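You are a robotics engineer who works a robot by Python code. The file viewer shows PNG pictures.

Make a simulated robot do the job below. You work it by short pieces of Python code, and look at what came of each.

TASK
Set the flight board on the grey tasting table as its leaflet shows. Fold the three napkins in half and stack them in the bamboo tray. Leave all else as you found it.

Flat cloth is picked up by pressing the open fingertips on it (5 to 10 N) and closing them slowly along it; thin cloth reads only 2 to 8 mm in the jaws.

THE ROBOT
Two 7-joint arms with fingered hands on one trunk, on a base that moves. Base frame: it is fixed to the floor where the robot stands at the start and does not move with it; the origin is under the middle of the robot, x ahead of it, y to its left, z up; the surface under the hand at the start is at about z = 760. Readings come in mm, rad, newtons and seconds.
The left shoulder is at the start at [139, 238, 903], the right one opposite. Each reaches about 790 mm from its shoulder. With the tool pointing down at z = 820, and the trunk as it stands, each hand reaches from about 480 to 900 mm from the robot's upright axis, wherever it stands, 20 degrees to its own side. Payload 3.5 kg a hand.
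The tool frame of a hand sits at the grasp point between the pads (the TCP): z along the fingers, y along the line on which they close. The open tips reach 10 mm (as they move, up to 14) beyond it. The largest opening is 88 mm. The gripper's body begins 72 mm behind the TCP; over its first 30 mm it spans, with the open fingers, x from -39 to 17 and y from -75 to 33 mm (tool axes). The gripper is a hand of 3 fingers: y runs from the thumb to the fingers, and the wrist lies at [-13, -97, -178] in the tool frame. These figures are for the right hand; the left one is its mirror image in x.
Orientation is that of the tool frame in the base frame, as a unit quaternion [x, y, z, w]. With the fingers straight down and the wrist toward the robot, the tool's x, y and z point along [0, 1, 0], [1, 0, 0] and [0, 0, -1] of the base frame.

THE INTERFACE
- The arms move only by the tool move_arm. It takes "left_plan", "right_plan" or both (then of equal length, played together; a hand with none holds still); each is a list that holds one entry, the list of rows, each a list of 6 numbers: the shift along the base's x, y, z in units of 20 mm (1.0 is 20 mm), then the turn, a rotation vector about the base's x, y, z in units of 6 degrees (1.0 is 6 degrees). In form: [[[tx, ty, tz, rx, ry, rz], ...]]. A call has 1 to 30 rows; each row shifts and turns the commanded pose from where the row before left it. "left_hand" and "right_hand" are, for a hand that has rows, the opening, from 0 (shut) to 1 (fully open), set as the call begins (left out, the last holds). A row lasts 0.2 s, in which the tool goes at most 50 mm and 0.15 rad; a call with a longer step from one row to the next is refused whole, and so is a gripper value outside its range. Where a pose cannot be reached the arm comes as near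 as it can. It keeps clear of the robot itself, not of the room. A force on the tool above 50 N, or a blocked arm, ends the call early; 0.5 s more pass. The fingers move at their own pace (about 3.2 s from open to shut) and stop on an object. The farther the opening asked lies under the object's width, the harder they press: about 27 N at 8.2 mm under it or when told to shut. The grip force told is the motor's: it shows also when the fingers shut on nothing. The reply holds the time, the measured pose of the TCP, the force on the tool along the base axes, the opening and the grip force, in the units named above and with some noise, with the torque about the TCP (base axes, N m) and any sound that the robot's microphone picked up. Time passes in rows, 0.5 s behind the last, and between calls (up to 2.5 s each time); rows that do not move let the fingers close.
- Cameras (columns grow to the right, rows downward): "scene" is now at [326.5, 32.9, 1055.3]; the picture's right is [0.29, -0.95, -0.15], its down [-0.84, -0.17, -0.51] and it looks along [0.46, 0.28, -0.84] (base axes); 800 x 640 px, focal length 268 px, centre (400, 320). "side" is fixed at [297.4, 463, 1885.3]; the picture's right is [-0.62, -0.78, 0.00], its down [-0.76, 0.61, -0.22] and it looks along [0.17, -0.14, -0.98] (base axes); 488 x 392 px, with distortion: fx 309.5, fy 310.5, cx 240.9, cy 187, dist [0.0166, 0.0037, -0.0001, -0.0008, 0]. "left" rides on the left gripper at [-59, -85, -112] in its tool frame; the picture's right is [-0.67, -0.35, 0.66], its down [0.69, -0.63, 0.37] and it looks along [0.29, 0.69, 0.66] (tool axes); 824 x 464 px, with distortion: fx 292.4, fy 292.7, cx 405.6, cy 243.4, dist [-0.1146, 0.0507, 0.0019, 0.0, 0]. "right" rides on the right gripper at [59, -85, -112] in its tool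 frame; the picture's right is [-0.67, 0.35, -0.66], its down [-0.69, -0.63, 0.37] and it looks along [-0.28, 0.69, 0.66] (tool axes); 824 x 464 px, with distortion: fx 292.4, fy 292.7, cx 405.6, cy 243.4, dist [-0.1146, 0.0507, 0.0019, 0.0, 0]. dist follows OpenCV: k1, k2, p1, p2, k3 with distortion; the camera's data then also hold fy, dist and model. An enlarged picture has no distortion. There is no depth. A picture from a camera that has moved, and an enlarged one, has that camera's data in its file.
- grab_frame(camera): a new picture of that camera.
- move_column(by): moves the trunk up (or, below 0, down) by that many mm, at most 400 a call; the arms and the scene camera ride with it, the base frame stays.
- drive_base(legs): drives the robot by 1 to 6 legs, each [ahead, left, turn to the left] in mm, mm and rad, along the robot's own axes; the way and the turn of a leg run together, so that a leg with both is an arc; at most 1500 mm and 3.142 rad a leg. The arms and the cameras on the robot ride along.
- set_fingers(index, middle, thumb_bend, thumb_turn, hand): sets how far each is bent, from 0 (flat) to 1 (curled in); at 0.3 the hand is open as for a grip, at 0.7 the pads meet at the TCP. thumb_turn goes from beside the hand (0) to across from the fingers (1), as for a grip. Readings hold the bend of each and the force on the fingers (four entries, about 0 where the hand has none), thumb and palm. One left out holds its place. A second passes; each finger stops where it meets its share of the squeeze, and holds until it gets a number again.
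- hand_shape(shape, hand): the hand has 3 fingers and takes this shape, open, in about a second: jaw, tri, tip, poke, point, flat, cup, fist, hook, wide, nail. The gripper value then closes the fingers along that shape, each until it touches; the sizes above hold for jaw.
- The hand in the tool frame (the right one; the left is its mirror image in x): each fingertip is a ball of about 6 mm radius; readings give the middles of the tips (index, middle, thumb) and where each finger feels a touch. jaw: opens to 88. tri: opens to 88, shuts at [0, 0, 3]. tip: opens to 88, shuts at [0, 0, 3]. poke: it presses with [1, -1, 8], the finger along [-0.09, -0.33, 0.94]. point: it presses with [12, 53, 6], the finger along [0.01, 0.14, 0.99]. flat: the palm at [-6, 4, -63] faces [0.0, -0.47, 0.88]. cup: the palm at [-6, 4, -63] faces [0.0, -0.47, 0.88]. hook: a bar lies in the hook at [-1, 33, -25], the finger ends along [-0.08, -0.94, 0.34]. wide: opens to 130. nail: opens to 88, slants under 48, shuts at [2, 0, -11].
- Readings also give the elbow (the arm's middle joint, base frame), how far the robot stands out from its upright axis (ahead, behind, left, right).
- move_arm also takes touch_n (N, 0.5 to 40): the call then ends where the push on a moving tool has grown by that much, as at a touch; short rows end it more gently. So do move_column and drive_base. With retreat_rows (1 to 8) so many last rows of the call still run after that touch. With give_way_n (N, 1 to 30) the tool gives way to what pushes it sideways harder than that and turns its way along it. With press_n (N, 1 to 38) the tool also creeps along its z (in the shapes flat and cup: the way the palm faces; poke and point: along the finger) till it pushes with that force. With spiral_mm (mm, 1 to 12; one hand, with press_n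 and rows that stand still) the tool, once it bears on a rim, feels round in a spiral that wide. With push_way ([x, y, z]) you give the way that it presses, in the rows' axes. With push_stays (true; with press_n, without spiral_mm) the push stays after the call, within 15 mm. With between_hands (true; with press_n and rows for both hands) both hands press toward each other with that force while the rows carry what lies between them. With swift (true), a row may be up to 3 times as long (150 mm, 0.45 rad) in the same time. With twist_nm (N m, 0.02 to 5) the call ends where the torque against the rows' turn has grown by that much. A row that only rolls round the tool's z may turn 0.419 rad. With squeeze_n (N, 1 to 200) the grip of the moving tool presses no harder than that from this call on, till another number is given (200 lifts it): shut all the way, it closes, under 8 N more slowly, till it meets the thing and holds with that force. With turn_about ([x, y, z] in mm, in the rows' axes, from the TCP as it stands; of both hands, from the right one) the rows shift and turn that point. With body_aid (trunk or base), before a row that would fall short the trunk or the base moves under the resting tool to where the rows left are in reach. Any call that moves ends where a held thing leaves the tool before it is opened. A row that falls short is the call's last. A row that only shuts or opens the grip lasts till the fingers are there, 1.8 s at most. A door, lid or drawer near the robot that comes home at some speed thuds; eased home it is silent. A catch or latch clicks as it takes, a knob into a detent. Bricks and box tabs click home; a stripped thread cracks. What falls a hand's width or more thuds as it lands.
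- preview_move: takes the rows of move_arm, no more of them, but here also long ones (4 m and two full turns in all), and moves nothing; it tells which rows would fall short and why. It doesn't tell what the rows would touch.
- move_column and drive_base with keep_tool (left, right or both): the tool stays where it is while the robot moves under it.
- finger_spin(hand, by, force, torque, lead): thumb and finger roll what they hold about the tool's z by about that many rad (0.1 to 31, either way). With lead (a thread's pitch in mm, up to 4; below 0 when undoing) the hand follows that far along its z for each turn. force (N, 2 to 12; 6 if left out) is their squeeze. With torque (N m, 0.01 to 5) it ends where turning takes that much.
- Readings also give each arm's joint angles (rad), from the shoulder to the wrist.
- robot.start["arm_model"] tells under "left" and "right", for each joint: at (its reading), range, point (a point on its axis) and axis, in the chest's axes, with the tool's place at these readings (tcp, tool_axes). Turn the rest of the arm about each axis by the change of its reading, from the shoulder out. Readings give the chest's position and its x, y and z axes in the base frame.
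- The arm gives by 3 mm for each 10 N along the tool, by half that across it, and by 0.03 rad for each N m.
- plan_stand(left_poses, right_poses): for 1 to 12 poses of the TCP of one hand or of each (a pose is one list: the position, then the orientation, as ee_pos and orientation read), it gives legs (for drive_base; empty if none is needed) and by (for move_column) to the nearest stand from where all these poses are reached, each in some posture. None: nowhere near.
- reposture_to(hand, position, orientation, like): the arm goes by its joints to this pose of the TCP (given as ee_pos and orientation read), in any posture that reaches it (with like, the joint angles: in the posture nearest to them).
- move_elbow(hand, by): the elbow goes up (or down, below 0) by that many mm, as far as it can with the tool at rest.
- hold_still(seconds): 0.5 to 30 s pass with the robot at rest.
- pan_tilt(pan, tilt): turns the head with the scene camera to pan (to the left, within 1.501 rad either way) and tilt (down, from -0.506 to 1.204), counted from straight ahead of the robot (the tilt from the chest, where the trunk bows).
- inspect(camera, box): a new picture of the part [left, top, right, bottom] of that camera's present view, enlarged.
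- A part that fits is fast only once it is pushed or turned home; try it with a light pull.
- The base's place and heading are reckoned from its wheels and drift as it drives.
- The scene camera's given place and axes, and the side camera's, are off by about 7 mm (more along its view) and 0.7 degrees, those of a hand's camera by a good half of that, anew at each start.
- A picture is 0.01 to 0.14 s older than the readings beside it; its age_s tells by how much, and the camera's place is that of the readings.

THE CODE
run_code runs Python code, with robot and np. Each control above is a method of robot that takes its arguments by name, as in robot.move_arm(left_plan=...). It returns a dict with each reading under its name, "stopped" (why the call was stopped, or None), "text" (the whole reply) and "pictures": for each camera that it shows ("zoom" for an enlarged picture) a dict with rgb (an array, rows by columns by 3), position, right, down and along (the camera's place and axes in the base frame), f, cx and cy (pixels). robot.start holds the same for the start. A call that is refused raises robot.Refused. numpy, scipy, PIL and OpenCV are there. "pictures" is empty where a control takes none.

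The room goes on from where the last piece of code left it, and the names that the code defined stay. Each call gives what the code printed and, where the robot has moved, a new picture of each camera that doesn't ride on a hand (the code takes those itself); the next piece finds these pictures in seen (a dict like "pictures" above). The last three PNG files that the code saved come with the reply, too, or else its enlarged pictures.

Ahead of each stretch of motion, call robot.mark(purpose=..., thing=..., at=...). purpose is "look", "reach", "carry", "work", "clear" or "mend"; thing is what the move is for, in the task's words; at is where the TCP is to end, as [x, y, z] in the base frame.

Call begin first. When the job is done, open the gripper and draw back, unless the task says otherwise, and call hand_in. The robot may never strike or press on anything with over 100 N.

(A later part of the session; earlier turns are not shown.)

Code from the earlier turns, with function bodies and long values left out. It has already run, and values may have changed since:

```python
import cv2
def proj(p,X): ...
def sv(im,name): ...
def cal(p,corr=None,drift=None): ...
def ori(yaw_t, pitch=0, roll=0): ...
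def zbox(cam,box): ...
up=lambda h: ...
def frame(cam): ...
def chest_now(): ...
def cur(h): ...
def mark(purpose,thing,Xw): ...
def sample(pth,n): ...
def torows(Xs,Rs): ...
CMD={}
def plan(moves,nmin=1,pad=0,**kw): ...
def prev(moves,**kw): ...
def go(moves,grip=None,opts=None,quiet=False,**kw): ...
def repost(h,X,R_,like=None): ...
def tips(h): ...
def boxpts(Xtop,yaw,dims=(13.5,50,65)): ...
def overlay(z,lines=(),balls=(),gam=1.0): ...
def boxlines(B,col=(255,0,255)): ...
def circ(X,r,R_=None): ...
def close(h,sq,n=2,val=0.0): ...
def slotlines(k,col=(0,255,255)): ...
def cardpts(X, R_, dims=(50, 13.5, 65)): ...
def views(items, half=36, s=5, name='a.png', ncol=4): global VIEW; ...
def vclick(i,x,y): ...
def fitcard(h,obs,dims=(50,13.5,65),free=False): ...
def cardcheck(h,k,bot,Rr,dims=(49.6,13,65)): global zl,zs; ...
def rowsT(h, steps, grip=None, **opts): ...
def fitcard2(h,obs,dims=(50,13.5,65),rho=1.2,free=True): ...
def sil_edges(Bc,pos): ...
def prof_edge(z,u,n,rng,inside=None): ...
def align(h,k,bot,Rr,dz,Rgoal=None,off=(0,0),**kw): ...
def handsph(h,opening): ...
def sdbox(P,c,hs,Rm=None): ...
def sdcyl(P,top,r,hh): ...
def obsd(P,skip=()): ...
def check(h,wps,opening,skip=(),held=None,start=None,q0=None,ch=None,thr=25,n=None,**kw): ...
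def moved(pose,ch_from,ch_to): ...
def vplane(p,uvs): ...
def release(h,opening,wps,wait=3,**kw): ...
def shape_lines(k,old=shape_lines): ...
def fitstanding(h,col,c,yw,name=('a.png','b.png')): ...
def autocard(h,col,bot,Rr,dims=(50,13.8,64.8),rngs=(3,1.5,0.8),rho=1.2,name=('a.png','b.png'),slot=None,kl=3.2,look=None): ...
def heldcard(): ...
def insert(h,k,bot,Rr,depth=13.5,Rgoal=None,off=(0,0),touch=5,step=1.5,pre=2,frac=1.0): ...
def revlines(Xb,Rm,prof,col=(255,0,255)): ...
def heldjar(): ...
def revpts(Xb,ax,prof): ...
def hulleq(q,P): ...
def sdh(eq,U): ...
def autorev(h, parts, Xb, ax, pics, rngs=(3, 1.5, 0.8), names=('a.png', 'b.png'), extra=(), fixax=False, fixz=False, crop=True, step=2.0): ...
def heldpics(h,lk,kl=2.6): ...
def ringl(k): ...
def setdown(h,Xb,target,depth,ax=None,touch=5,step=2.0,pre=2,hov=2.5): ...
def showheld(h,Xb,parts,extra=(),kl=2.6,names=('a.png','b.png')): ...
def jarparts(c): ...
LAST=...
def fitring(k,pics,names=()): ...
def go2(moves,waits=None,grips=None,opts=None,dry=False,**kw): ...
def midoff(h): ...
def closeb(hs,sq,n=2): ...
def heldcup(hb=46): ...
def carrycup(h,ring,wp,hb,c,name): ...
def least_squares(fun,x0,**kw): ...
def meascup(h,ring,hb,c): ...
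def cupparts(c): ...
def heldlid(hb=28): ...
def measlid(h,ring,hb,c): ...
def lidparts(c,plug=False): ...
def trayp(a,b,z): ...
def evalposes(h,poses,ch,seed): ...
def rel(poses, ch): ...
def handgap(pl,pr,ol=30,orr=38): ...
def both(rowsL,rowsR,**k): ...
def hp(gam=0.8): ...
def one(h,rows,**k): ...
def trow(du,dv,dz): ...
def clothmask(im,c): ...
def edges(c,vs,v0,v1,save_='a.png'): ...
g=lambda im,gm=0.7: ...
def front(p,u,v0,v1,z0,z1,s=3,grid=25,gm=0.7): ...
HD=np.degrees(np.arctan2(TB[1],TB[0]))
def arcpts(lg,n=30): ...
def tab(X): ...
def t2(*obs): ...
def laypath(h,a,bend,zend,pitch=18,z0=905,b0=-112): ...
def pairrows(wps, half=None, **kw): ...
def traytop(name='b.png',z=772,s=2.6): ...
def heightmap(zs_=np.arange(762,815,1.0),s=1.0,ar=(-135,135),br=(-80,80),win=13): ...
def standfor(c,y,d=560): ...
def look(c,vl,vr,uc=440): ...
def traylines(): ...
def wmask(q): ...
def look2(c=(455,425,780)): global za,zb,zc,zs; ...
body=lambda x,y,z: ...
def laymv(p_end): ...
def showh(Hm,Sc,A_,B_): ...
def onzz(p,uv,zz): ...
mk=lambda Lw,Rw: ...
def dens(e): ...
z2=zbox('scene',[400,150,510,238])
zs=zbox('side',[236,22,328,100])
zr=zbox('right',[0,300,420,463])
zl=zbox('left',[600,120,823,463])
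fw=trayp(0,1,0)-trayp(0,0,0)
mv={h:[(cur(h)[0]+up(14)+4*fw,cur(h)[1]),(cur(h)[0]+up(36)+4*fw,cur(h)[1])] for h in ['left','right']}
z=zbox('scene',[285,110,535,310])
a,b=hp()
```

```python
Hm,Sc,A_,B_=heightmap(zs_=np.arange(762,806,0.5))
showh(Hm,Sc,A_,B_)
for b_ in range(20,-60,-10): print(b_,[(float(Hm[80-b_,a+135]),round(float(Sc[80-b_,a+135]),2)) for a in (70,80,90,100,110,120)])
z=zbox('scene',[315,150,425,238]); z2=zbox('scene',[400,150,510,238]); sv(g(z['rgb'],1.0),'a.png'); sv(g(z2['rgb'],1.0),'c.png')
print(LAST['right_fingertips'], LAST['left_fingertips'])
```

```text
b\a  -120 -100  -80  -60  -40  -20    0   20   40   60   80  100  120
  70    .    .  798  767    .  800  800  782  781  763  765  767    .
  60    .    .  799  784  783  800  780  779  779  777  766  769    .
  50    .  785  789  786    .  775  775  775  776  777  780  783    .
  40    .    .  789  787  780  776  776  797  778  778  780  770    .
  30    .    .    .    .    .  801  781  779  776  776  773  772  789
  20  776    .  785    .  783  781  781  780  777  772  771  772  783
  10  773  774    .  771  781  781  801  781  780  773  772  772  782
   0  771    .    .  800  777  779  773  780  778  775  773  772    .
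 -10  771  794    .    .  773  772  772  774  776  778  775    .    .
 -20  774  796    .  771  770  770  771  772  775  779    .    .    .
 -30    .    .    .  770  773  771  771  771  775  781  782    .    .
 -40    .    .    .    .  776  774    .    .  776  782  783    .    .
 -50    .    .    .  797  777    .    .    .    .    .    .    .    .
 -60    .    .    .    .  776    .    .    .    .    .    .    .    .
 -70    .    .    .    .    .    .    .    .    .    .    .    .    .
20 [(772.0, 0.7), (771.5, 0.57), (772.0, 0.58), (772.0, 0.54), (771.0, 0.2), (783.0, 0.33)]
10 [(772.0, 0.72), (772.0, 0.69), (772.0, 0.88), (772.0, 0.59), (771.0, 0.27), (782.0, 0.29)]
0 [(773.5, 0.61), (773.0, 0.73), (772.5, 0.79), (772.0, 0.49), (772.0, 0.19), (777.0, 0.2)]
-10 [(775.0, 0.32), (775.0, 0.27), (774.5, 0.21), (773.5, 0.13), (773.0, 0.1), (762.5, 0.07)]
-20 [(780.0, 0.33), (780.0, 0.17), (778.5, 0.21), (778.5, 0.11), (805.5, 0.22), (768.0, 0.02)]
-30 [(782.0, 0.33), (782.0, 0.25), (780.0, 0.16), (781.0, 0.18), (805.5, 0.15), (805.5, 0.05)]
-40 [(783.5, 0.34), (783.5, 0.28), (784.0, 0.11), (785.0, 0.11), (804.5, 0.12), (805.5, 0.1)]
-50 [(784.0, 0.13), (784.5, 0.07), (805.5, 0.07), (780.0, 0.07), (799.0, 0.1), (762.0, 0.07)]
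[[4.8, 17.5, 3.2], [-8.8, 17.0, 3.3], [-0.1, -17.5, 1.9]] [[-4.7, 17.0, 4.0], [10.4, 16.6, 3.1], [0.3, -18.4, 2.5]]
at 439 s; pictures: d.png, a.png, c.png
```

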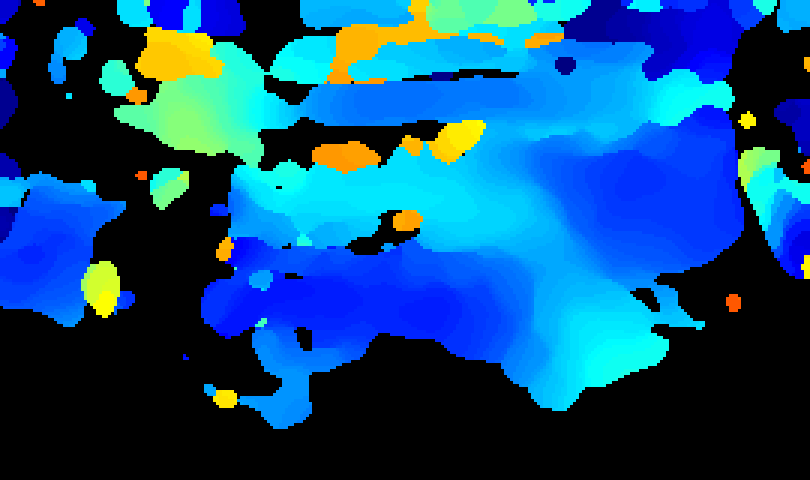

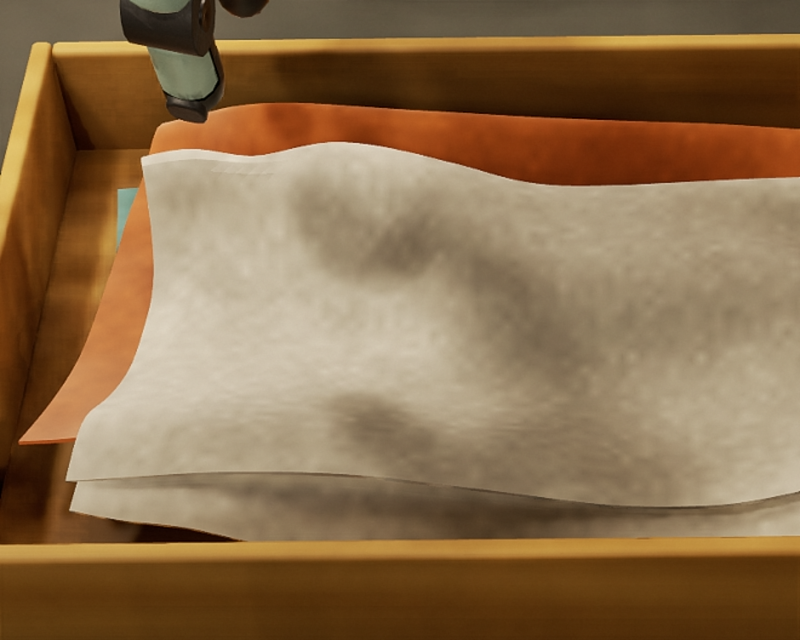

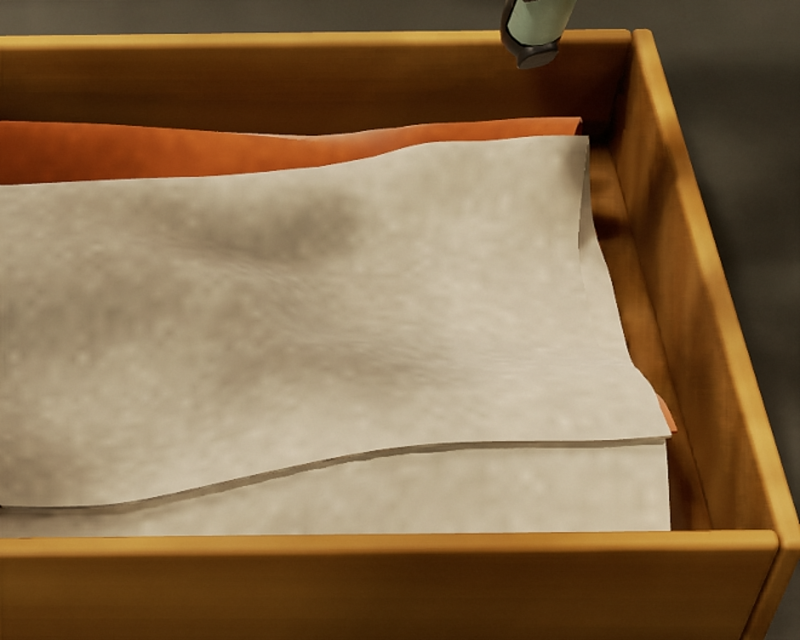

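```python
zr=zbox('right',[0,290,310,463]); sv(g(zr['rgb'],1.2),'c.png')
zs=zbox('side',[238,24,290,66]); sv(g(zs['rgb'],1.0),'b.png')
zl=zbox('left',[520,290,823,463]); sv(g(zl['rgb'],1.2),'d.png')
```

```text
at 439 s; pictures: c.png, b.png, d.png
```

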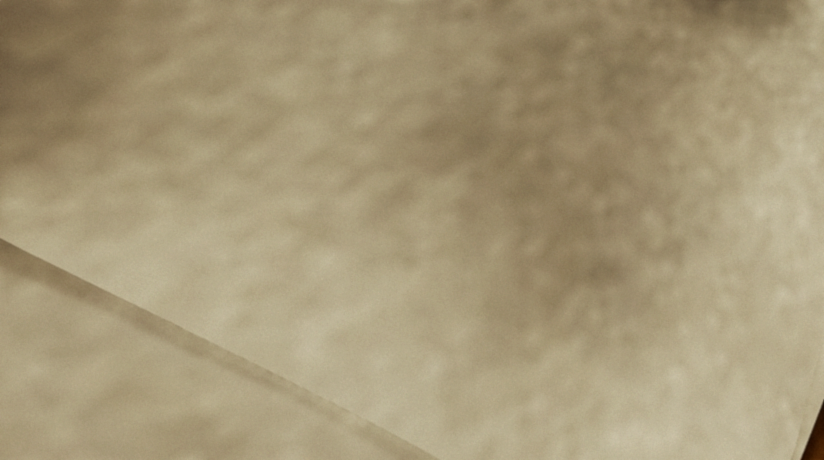

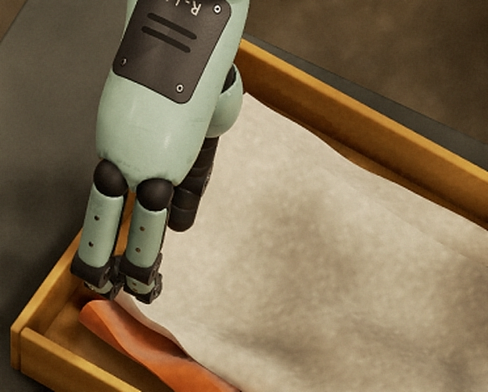

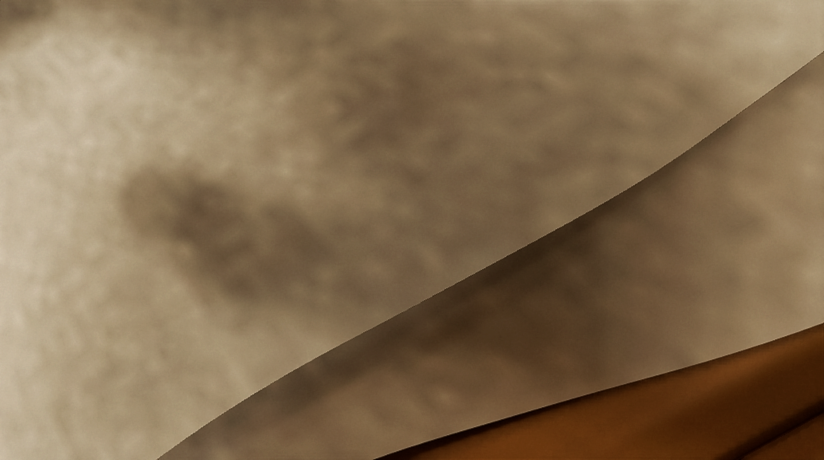

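```python
def edgetri(p1,e1,p2,e2,lim=2.5):
    for uv in e1:
        best=min((( np.abs(np.array(o[1])).sum(),tab(o[0])) for o in (t2((p1,uv),(p2,tuple(w))) for w in dens(np.array(e2,float)))),key=lambda t:t[0])
        if best[0]<lim: print('  ',uv,round(best[0],1),best[1].round(0))
eS2=[(20,507),(100,503),(170,490),(240,474),(320,456),(400,445),(480,440),(560,439),(620,437)]
print('right cam'); edgetri(z2,eS2,zr,[(0,238),(60,268),(120,298),(200,337),(280,377),(360,418),(438,459)],5)
print('side'); edgetri(z2,eS2,zs,[(250,127),(300,155),(350,182),(400,215),(440,243),(487,275)],5)
eS1=[(150,475),(250,472),(350,477),(450,487),(550,500),(650,507),(750,503)]
print('left cam'); edgetri(z,eS1,zl,[(157,459),(220,416),(300,367),(400,315),(500,262),(600,207),(660,168),(740,114),(823,52)],5)
print('bottom edge side', [[onzz(zs,uv,zz).round(0).tolist() for zz in (768,775,782)] for uv in [(244,93),(300,131),(350,163),(420,200)]])
```

```text
right cam
   (170, 490) 1.5 [ 27. -57. 776.]
   (240, 474) 2.0 [ 42. -56. 778.]
   (320, 456) 1.9 [ 58. -55. 782.]
   (400, 445) 1.3 [ 74. -54. 784.]
side
   (20, 507) 0.1 [ -4. -58. 772.]
   (100, 503) 3.5 [ 13. -58. 773.]
   (170, 490) 2.7 [ 28. -58. 776.]
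   (240, 474) 1.5 [ 42. -57. 779.]
   (320, 456) 1.5 [ 57. -56. 783.]
   (400, 445) 0.4 [ 73. -55. 784.]
   (480, 440) 0.7 [ 89. -54. 785.]
   (560, 439) 0.5 [105. -54. 785.]
left cam
   (250, 472) 1.6 [-83. -55. 779.]
   (350, 477) 3.6 [-62. -56. 778.]
   (450, 487) 1.6 [-42. -57. 777.]
   (550, 500) 2.0 [-22. -58. 774.]
   (650, 507) 1.8 [ -1. -59. 773.]
bottom edge side [[[130.0, -80.0, 768.0], [127.0, -75.0, 775.0], [124.0, -70.0, 782.0]], [[99.0, -77.0, 768.0], [96.0, -72.0, 775.0], [94.0, -67.0, 782.0]], [[72.0, -75.0, 768.0], [70.0, -70.0, 775.0], [68.0, -65.0, 782.0]], [[37.0, -76.0, 768.0], [35.0, -71.0, 775.0], [33.0, -66.0, 782.0]]]
at 439 s; pictures: none, as the robot has not moved
```

```python
CMD.clear()
mv={'left':[(trayp(-100,5,868),ori(HD-3,3)),(trayp(-135,-165,905),ori(HD-3,10))],
    'right':[(trayp(106,18,868),ori(HD+3,3)),(trayp(135,-165,905),ori(HD+3,10))]}
for h in mv: check(h,mv[h],lambda t:22+66*min(1,1.5*t),thr=60)
go2(mv,dry=True,vmax=25,acc=7,rnd=30)
```

```text
ik err 0.0 margin j4 0.24 q [2.24, 1.33, -1.09, 2.27, 1.93, -1.95, 2.04] elbow [ 220.8 -728.1 1011.3] {'table': (54.5, 0, 0.0), 'tray': (25.5, 0, 0.0)}
 ik err 0.0 margin j4 0.23 q [2.27, 1.37, -1.13, 2.28, 1.91, -1.88, 1.98] elbow [1084.9 -800.5 1013.8] {'table': (54.4, 0, 0.0), 'tray': (25.4, 0, 0.0)}
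13 rows: every row is in reach
at 439 s; pictures: scene, side
```

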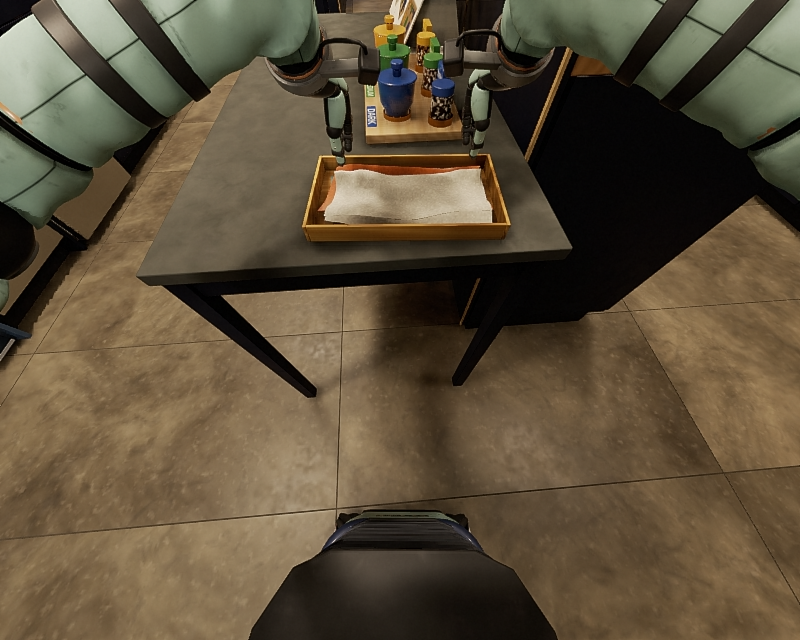

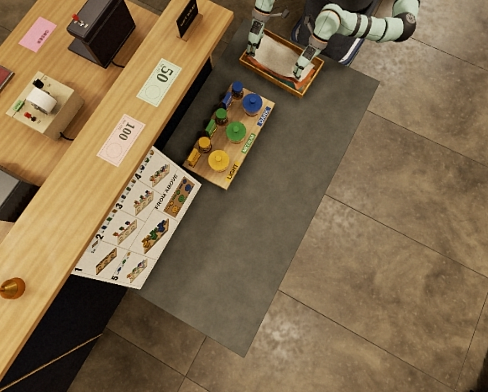

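```python
CMD.clear()
mv={'left':[(trayp(-100,5,868),ori(HD-3,3)),(trayp(-122,-155,915),ori(HD-3,10))],
    'right':[(trayp(106,18,868),ori(HD+3,3)),(trayp(122,-155,915),ori(HD+3,10))]}
go2(mv,dry=True,vmax=25,acc=7,rnd=30)
mark('clear','white napkin',mv['right'][-1][0])
r=go2(mv,grips={'left':88,'right':88},vmax=25,acc=7,rnd=30)
z=zbox('scene',[295,140,520,250]); sv(g(z['rgb'],0.9),'a.png')
a,b=hp()
traytop(z=777)
```

```text
13 rows: every row is in reach
t 442.1 stopped: None {}
  left [ 543.  -571.7  915. ] yaw 83.3 z [0.023, 0.175, -0.984] F [-0.1  1.6  0.4] w 82.2 gf 0.1 ff [0.0, 0.1, 0.0, 0.0, 0.0, 0.0] q [2.23, 1.26, -1.05, 2.2, 1.94, -2.0, 2.05]
  right [ 786.6 -589.2  915.4] yaw 89.3 z [0.002, 0.172, -0.985] F [-0.4  1.  -1.9] w 82.3 gf 0.0 ff [0.0, 0.0, 0.0, 0.0, 0.1, 0.0] q [2.3, 1.32, -1.15, 2.21, 1.92, -1.9, 1.97]
at 442 s; pictures: scene, side, a.png, h.png, b.png
```

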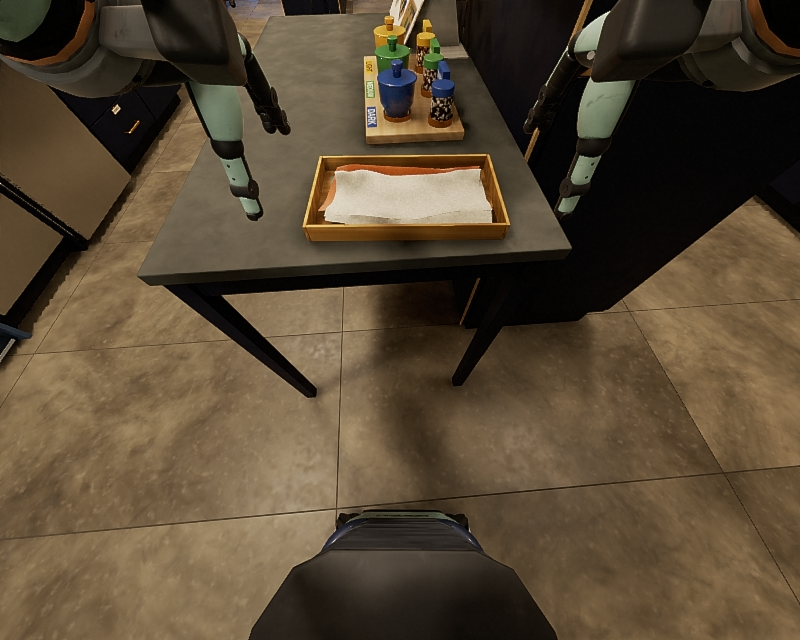

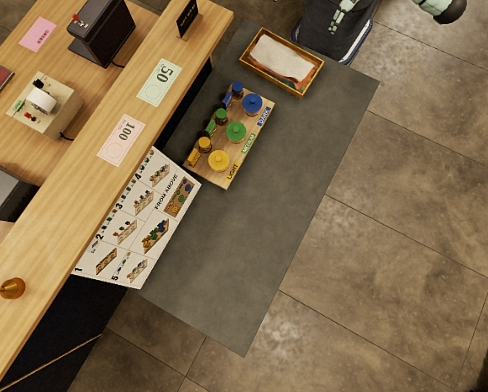

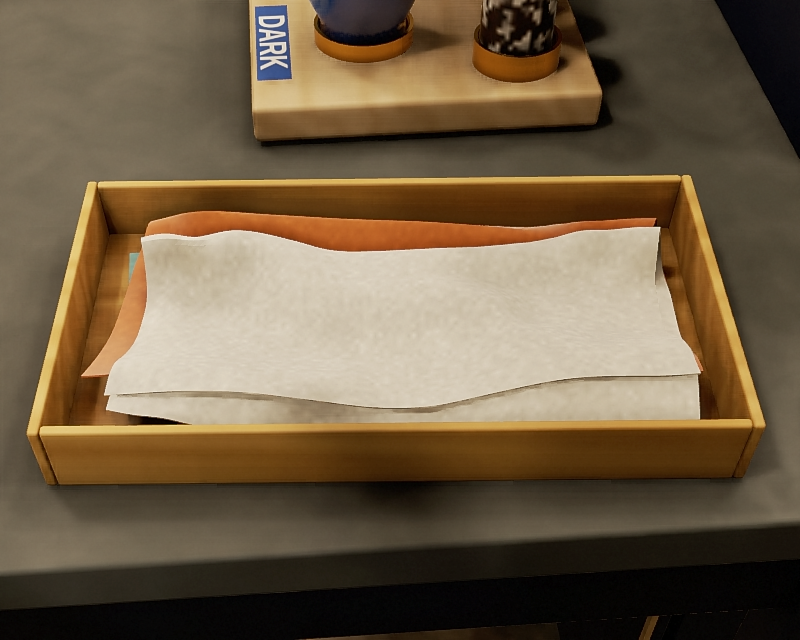

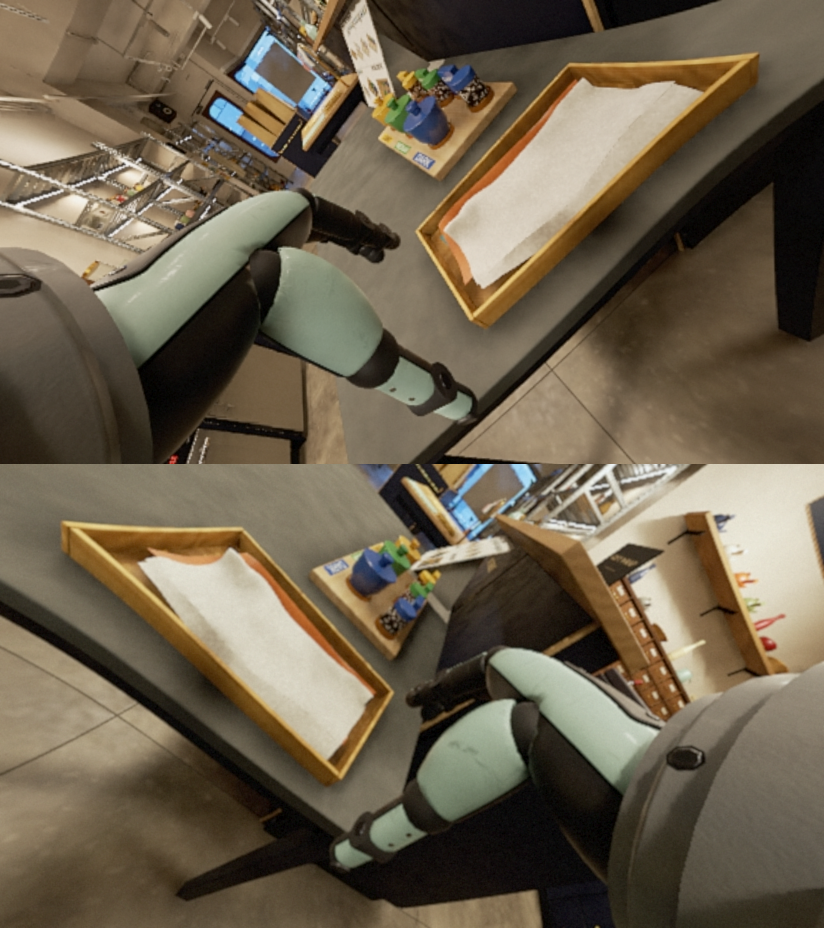

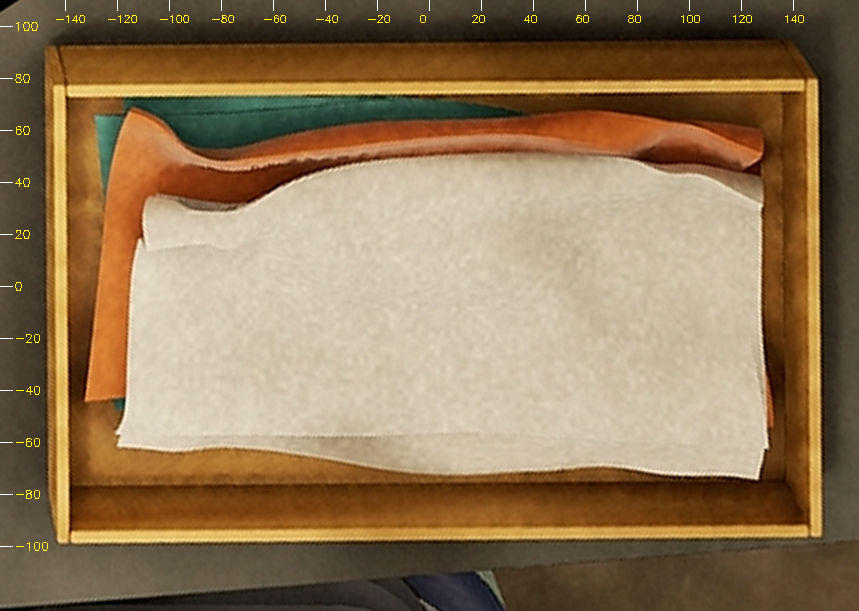

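```python
zs=zbox('side',[180,75,285,195]); sv(zs['rgb'],'a.png')
zl_=zbox('side',[60,145,210,295]); sv(zl_['rgb'],'b.png')
q1=zbox('left',[420,160,560,300]); q2=zbox('right',[130,50,300,150]); q3=zbox('side',[280,55,325,95])
print(q1['rgb'].shape,q2['rgb'].shape,q3['rgb'].shape)
H_=392
ims=[cv2.resize(q['rgb'],(int(q['rgb'].shape[1]*H_/q['rgb'].shape[0]),H_)) for q in (q1,q2,q3)]
sv(np.hstack(ims),'c.png')
```

```text
(460, 824, 3) (460, 824, 3) (392, 488, 3)
at 442 s; pictures: a.png, b.png, c.png
```

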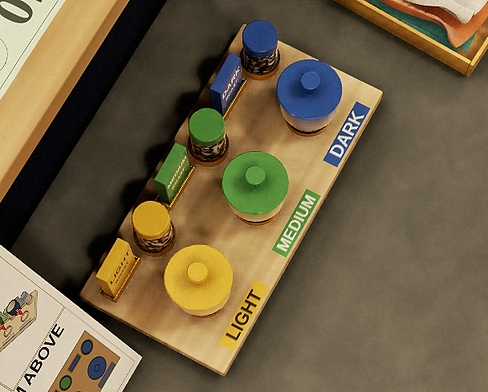

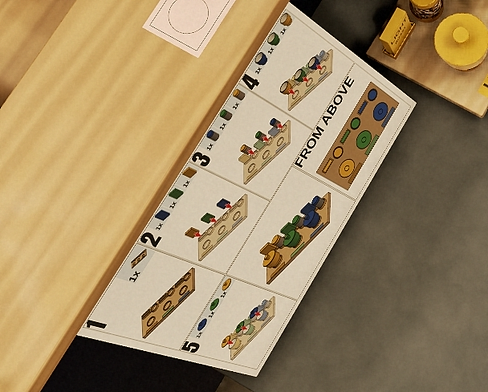

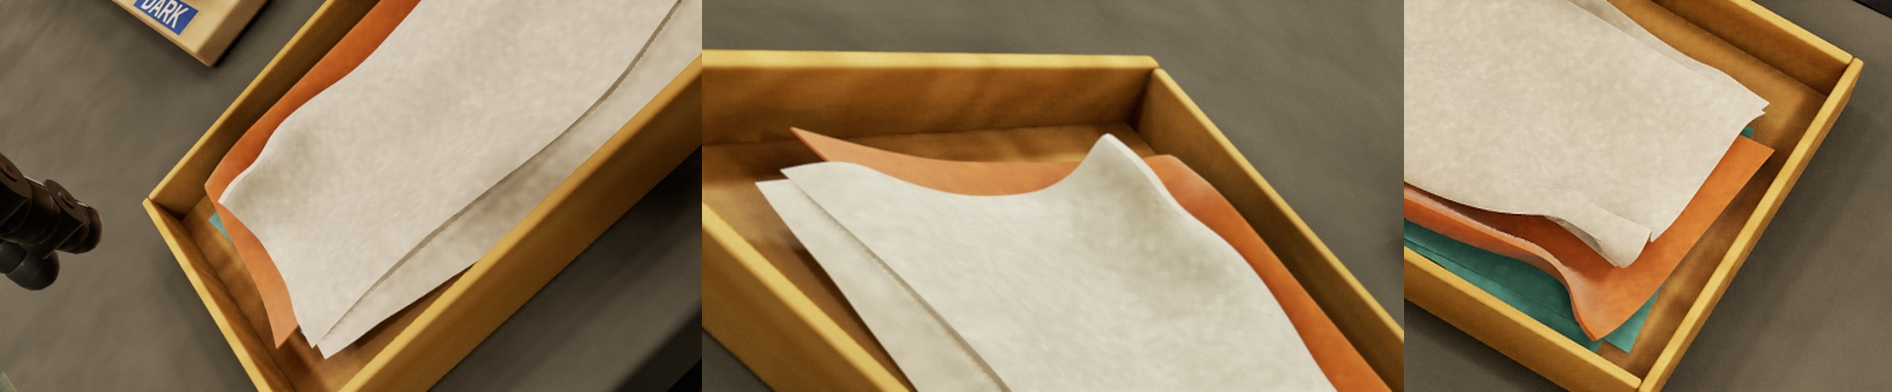

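```python
k=824/702
o=t2((q1,(218*k,202*k)),(q2,((1108-702)*k,134*k)),(z,(141,237))); print('peak',o[1],tab(o[0]))
o=t2((q1,(301*k,333*k)),(q2,((781-702)*k,171*k)),(z,(104,395))); print('topL',o[1],tab(o[0]))
o=t2((q1,(325*k,358*k)),(q2,((755-702)*k,182*k)),(z,(106,411))); print('botL',o[1],tab(o[0]))
o=t2((q1,(277*k,348*k)),(q2,((791-702)*k,127*k)),(z,(82,376))); print('orange L',o[1],tab(o[0]))
Hm,Sc,A_,B_=heightmap(zs_=np.arange(762,806,0.5)); showh(Hm,Sc,A_,B_)
```

```text
peak [[0.7, -0.9], [1.5, -1.7], [-0.7, 1.5]] [-113.    30.6  792.3]
topL [[8.2, 10.8], [14.3, -4.6], [-0.1, -4.1]] [-122.3  -50.7  775.6]
botL [[0.7, 0.0], [0.8, 0.5], [-0.7, -0.3]] [-121.   -59.8  773. ]
orange L [[0.5, -1.3], [0.3, -0.6], [-0.8, 0.8]] [-133.3  -41.6  775.6]
b\a  -120 -100  -80  -60  -40  -20    0   20   40   60   80  100  120
  70  788  781  781  791  782  780  779  778  776  775  776  779  781
  60  794  785  789  785  782  783  781  780  779  776  771  775  784
  50  764  785  787  786  790  787  775  775  776  778  780  783  785
  40    .  788  789  787  780  776  776  778  779  778  782  770  786
  30    .  793  791  778  789  781  781  790  776  773  773  773  772
  20  771  776  799  774  783  781  781  780  777  773  772  772  772
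  10  770  768  773  771  778  781  781  781  780  773  772  772  779
   0  769  772  770  769  774  777  776  775  779  775  773  772  772
 -10  770  772  770  770  770  771  771  774  776  778  776  773  774
 -20  773  773  772  771  770  770  771  772  775  780  777  777  779
 -30  776  776  775  773  773  771  771  771  775  781  781  782  782
 -40  778  780  777  777  775  774  772  772  777  782  784  785  786
 -50  780  780  780  778  777  775  773  773  774  782  784  785  787
 -60  775  774  782  782  777  775  773  774  778  782  784  786  782
 -70    .  782  763  778  787  775  774  774  774  773  773  775  775
at 442 s; pictures: d.png
```

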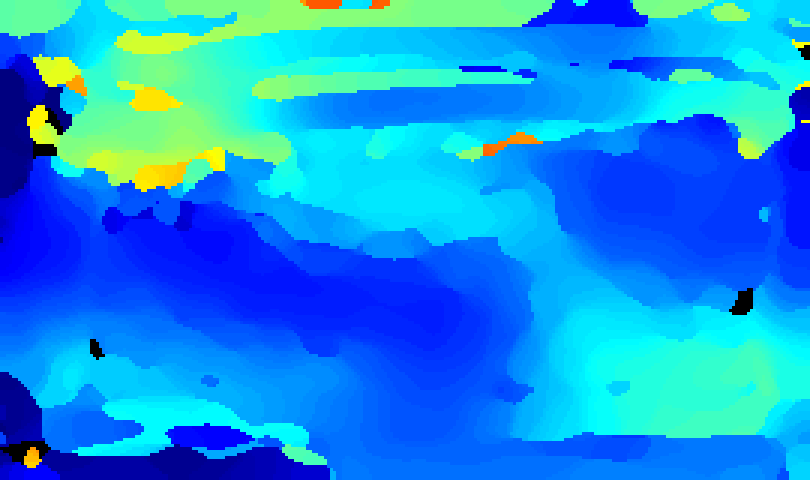

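```python
s0=robot.start['pictures']['side']['rgb']; s1=robot.grab_frame(camera='side')['pictures']['side']['rgb']
d=np.abs(cv2.GaussianBlur(s0,(0,0),1).astype(int)-cv2.GaussianBlur(s1,(0,0),1).astype(int)).max(2)
im=np.hstack([s0,s1,np.repeat(np.clip(d*3,0,255).astype(np.uint8)[...,None],3,2)])
sv(cv2.resize(im,None,fx=1.3,fy=1.3),'a.png')
q=zbox('scene',[345,5,480,145]); sv(g(q['rgb'],0.85),'b.png')
```

```text
at 442 s; pictures: a.png, b.png
```

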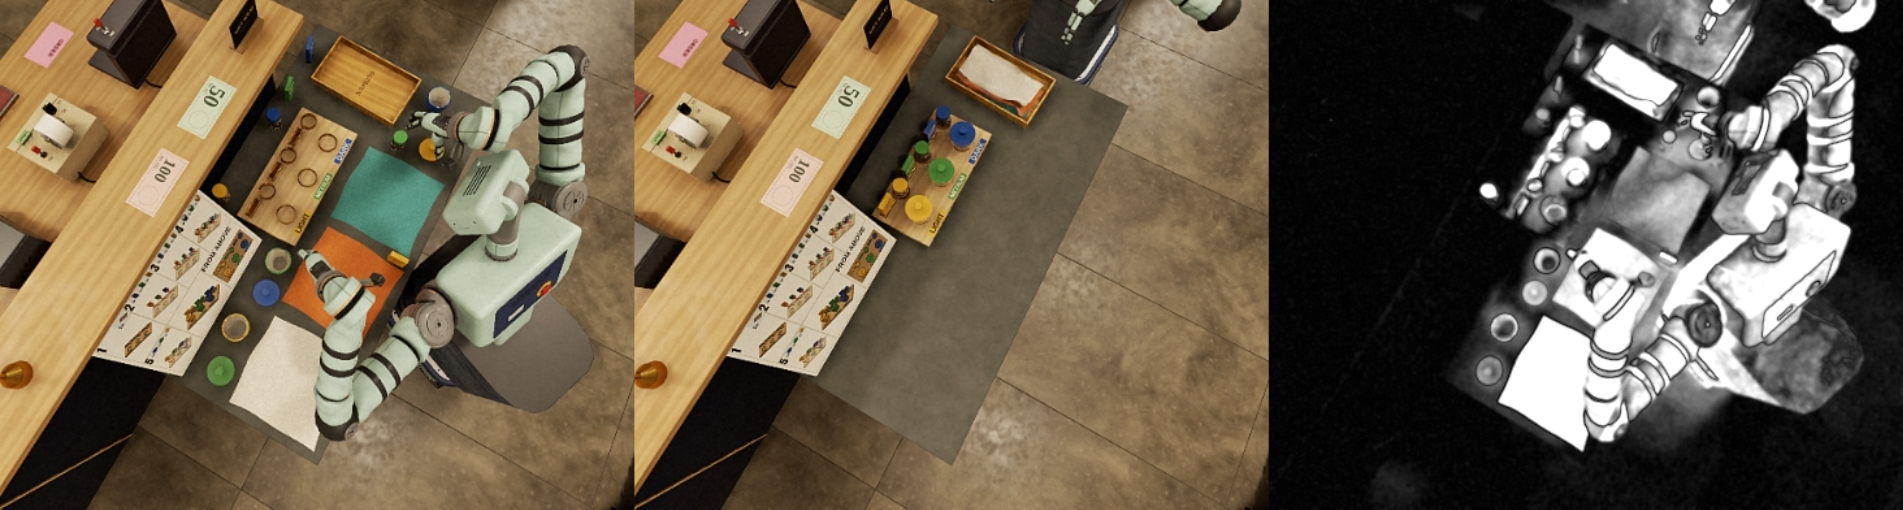

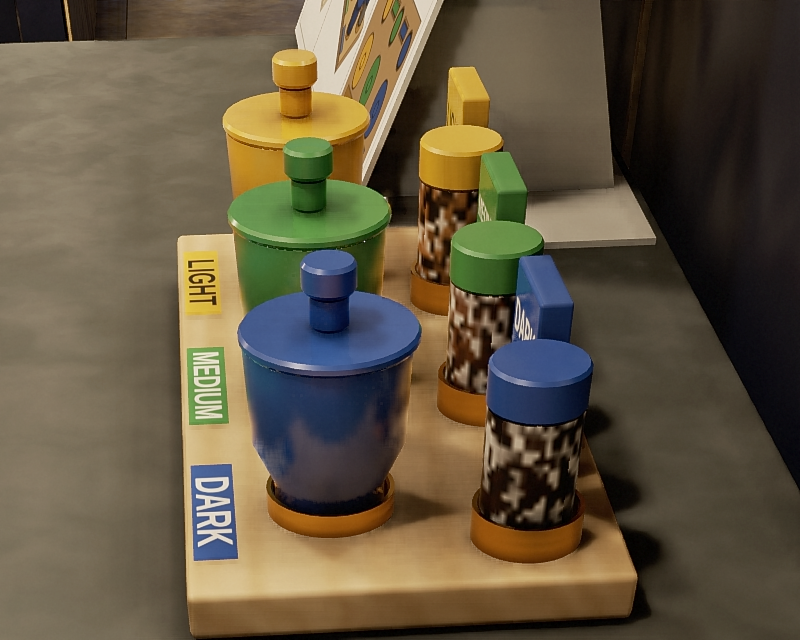

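Request:
hand_in()

```text
Handed in.
```

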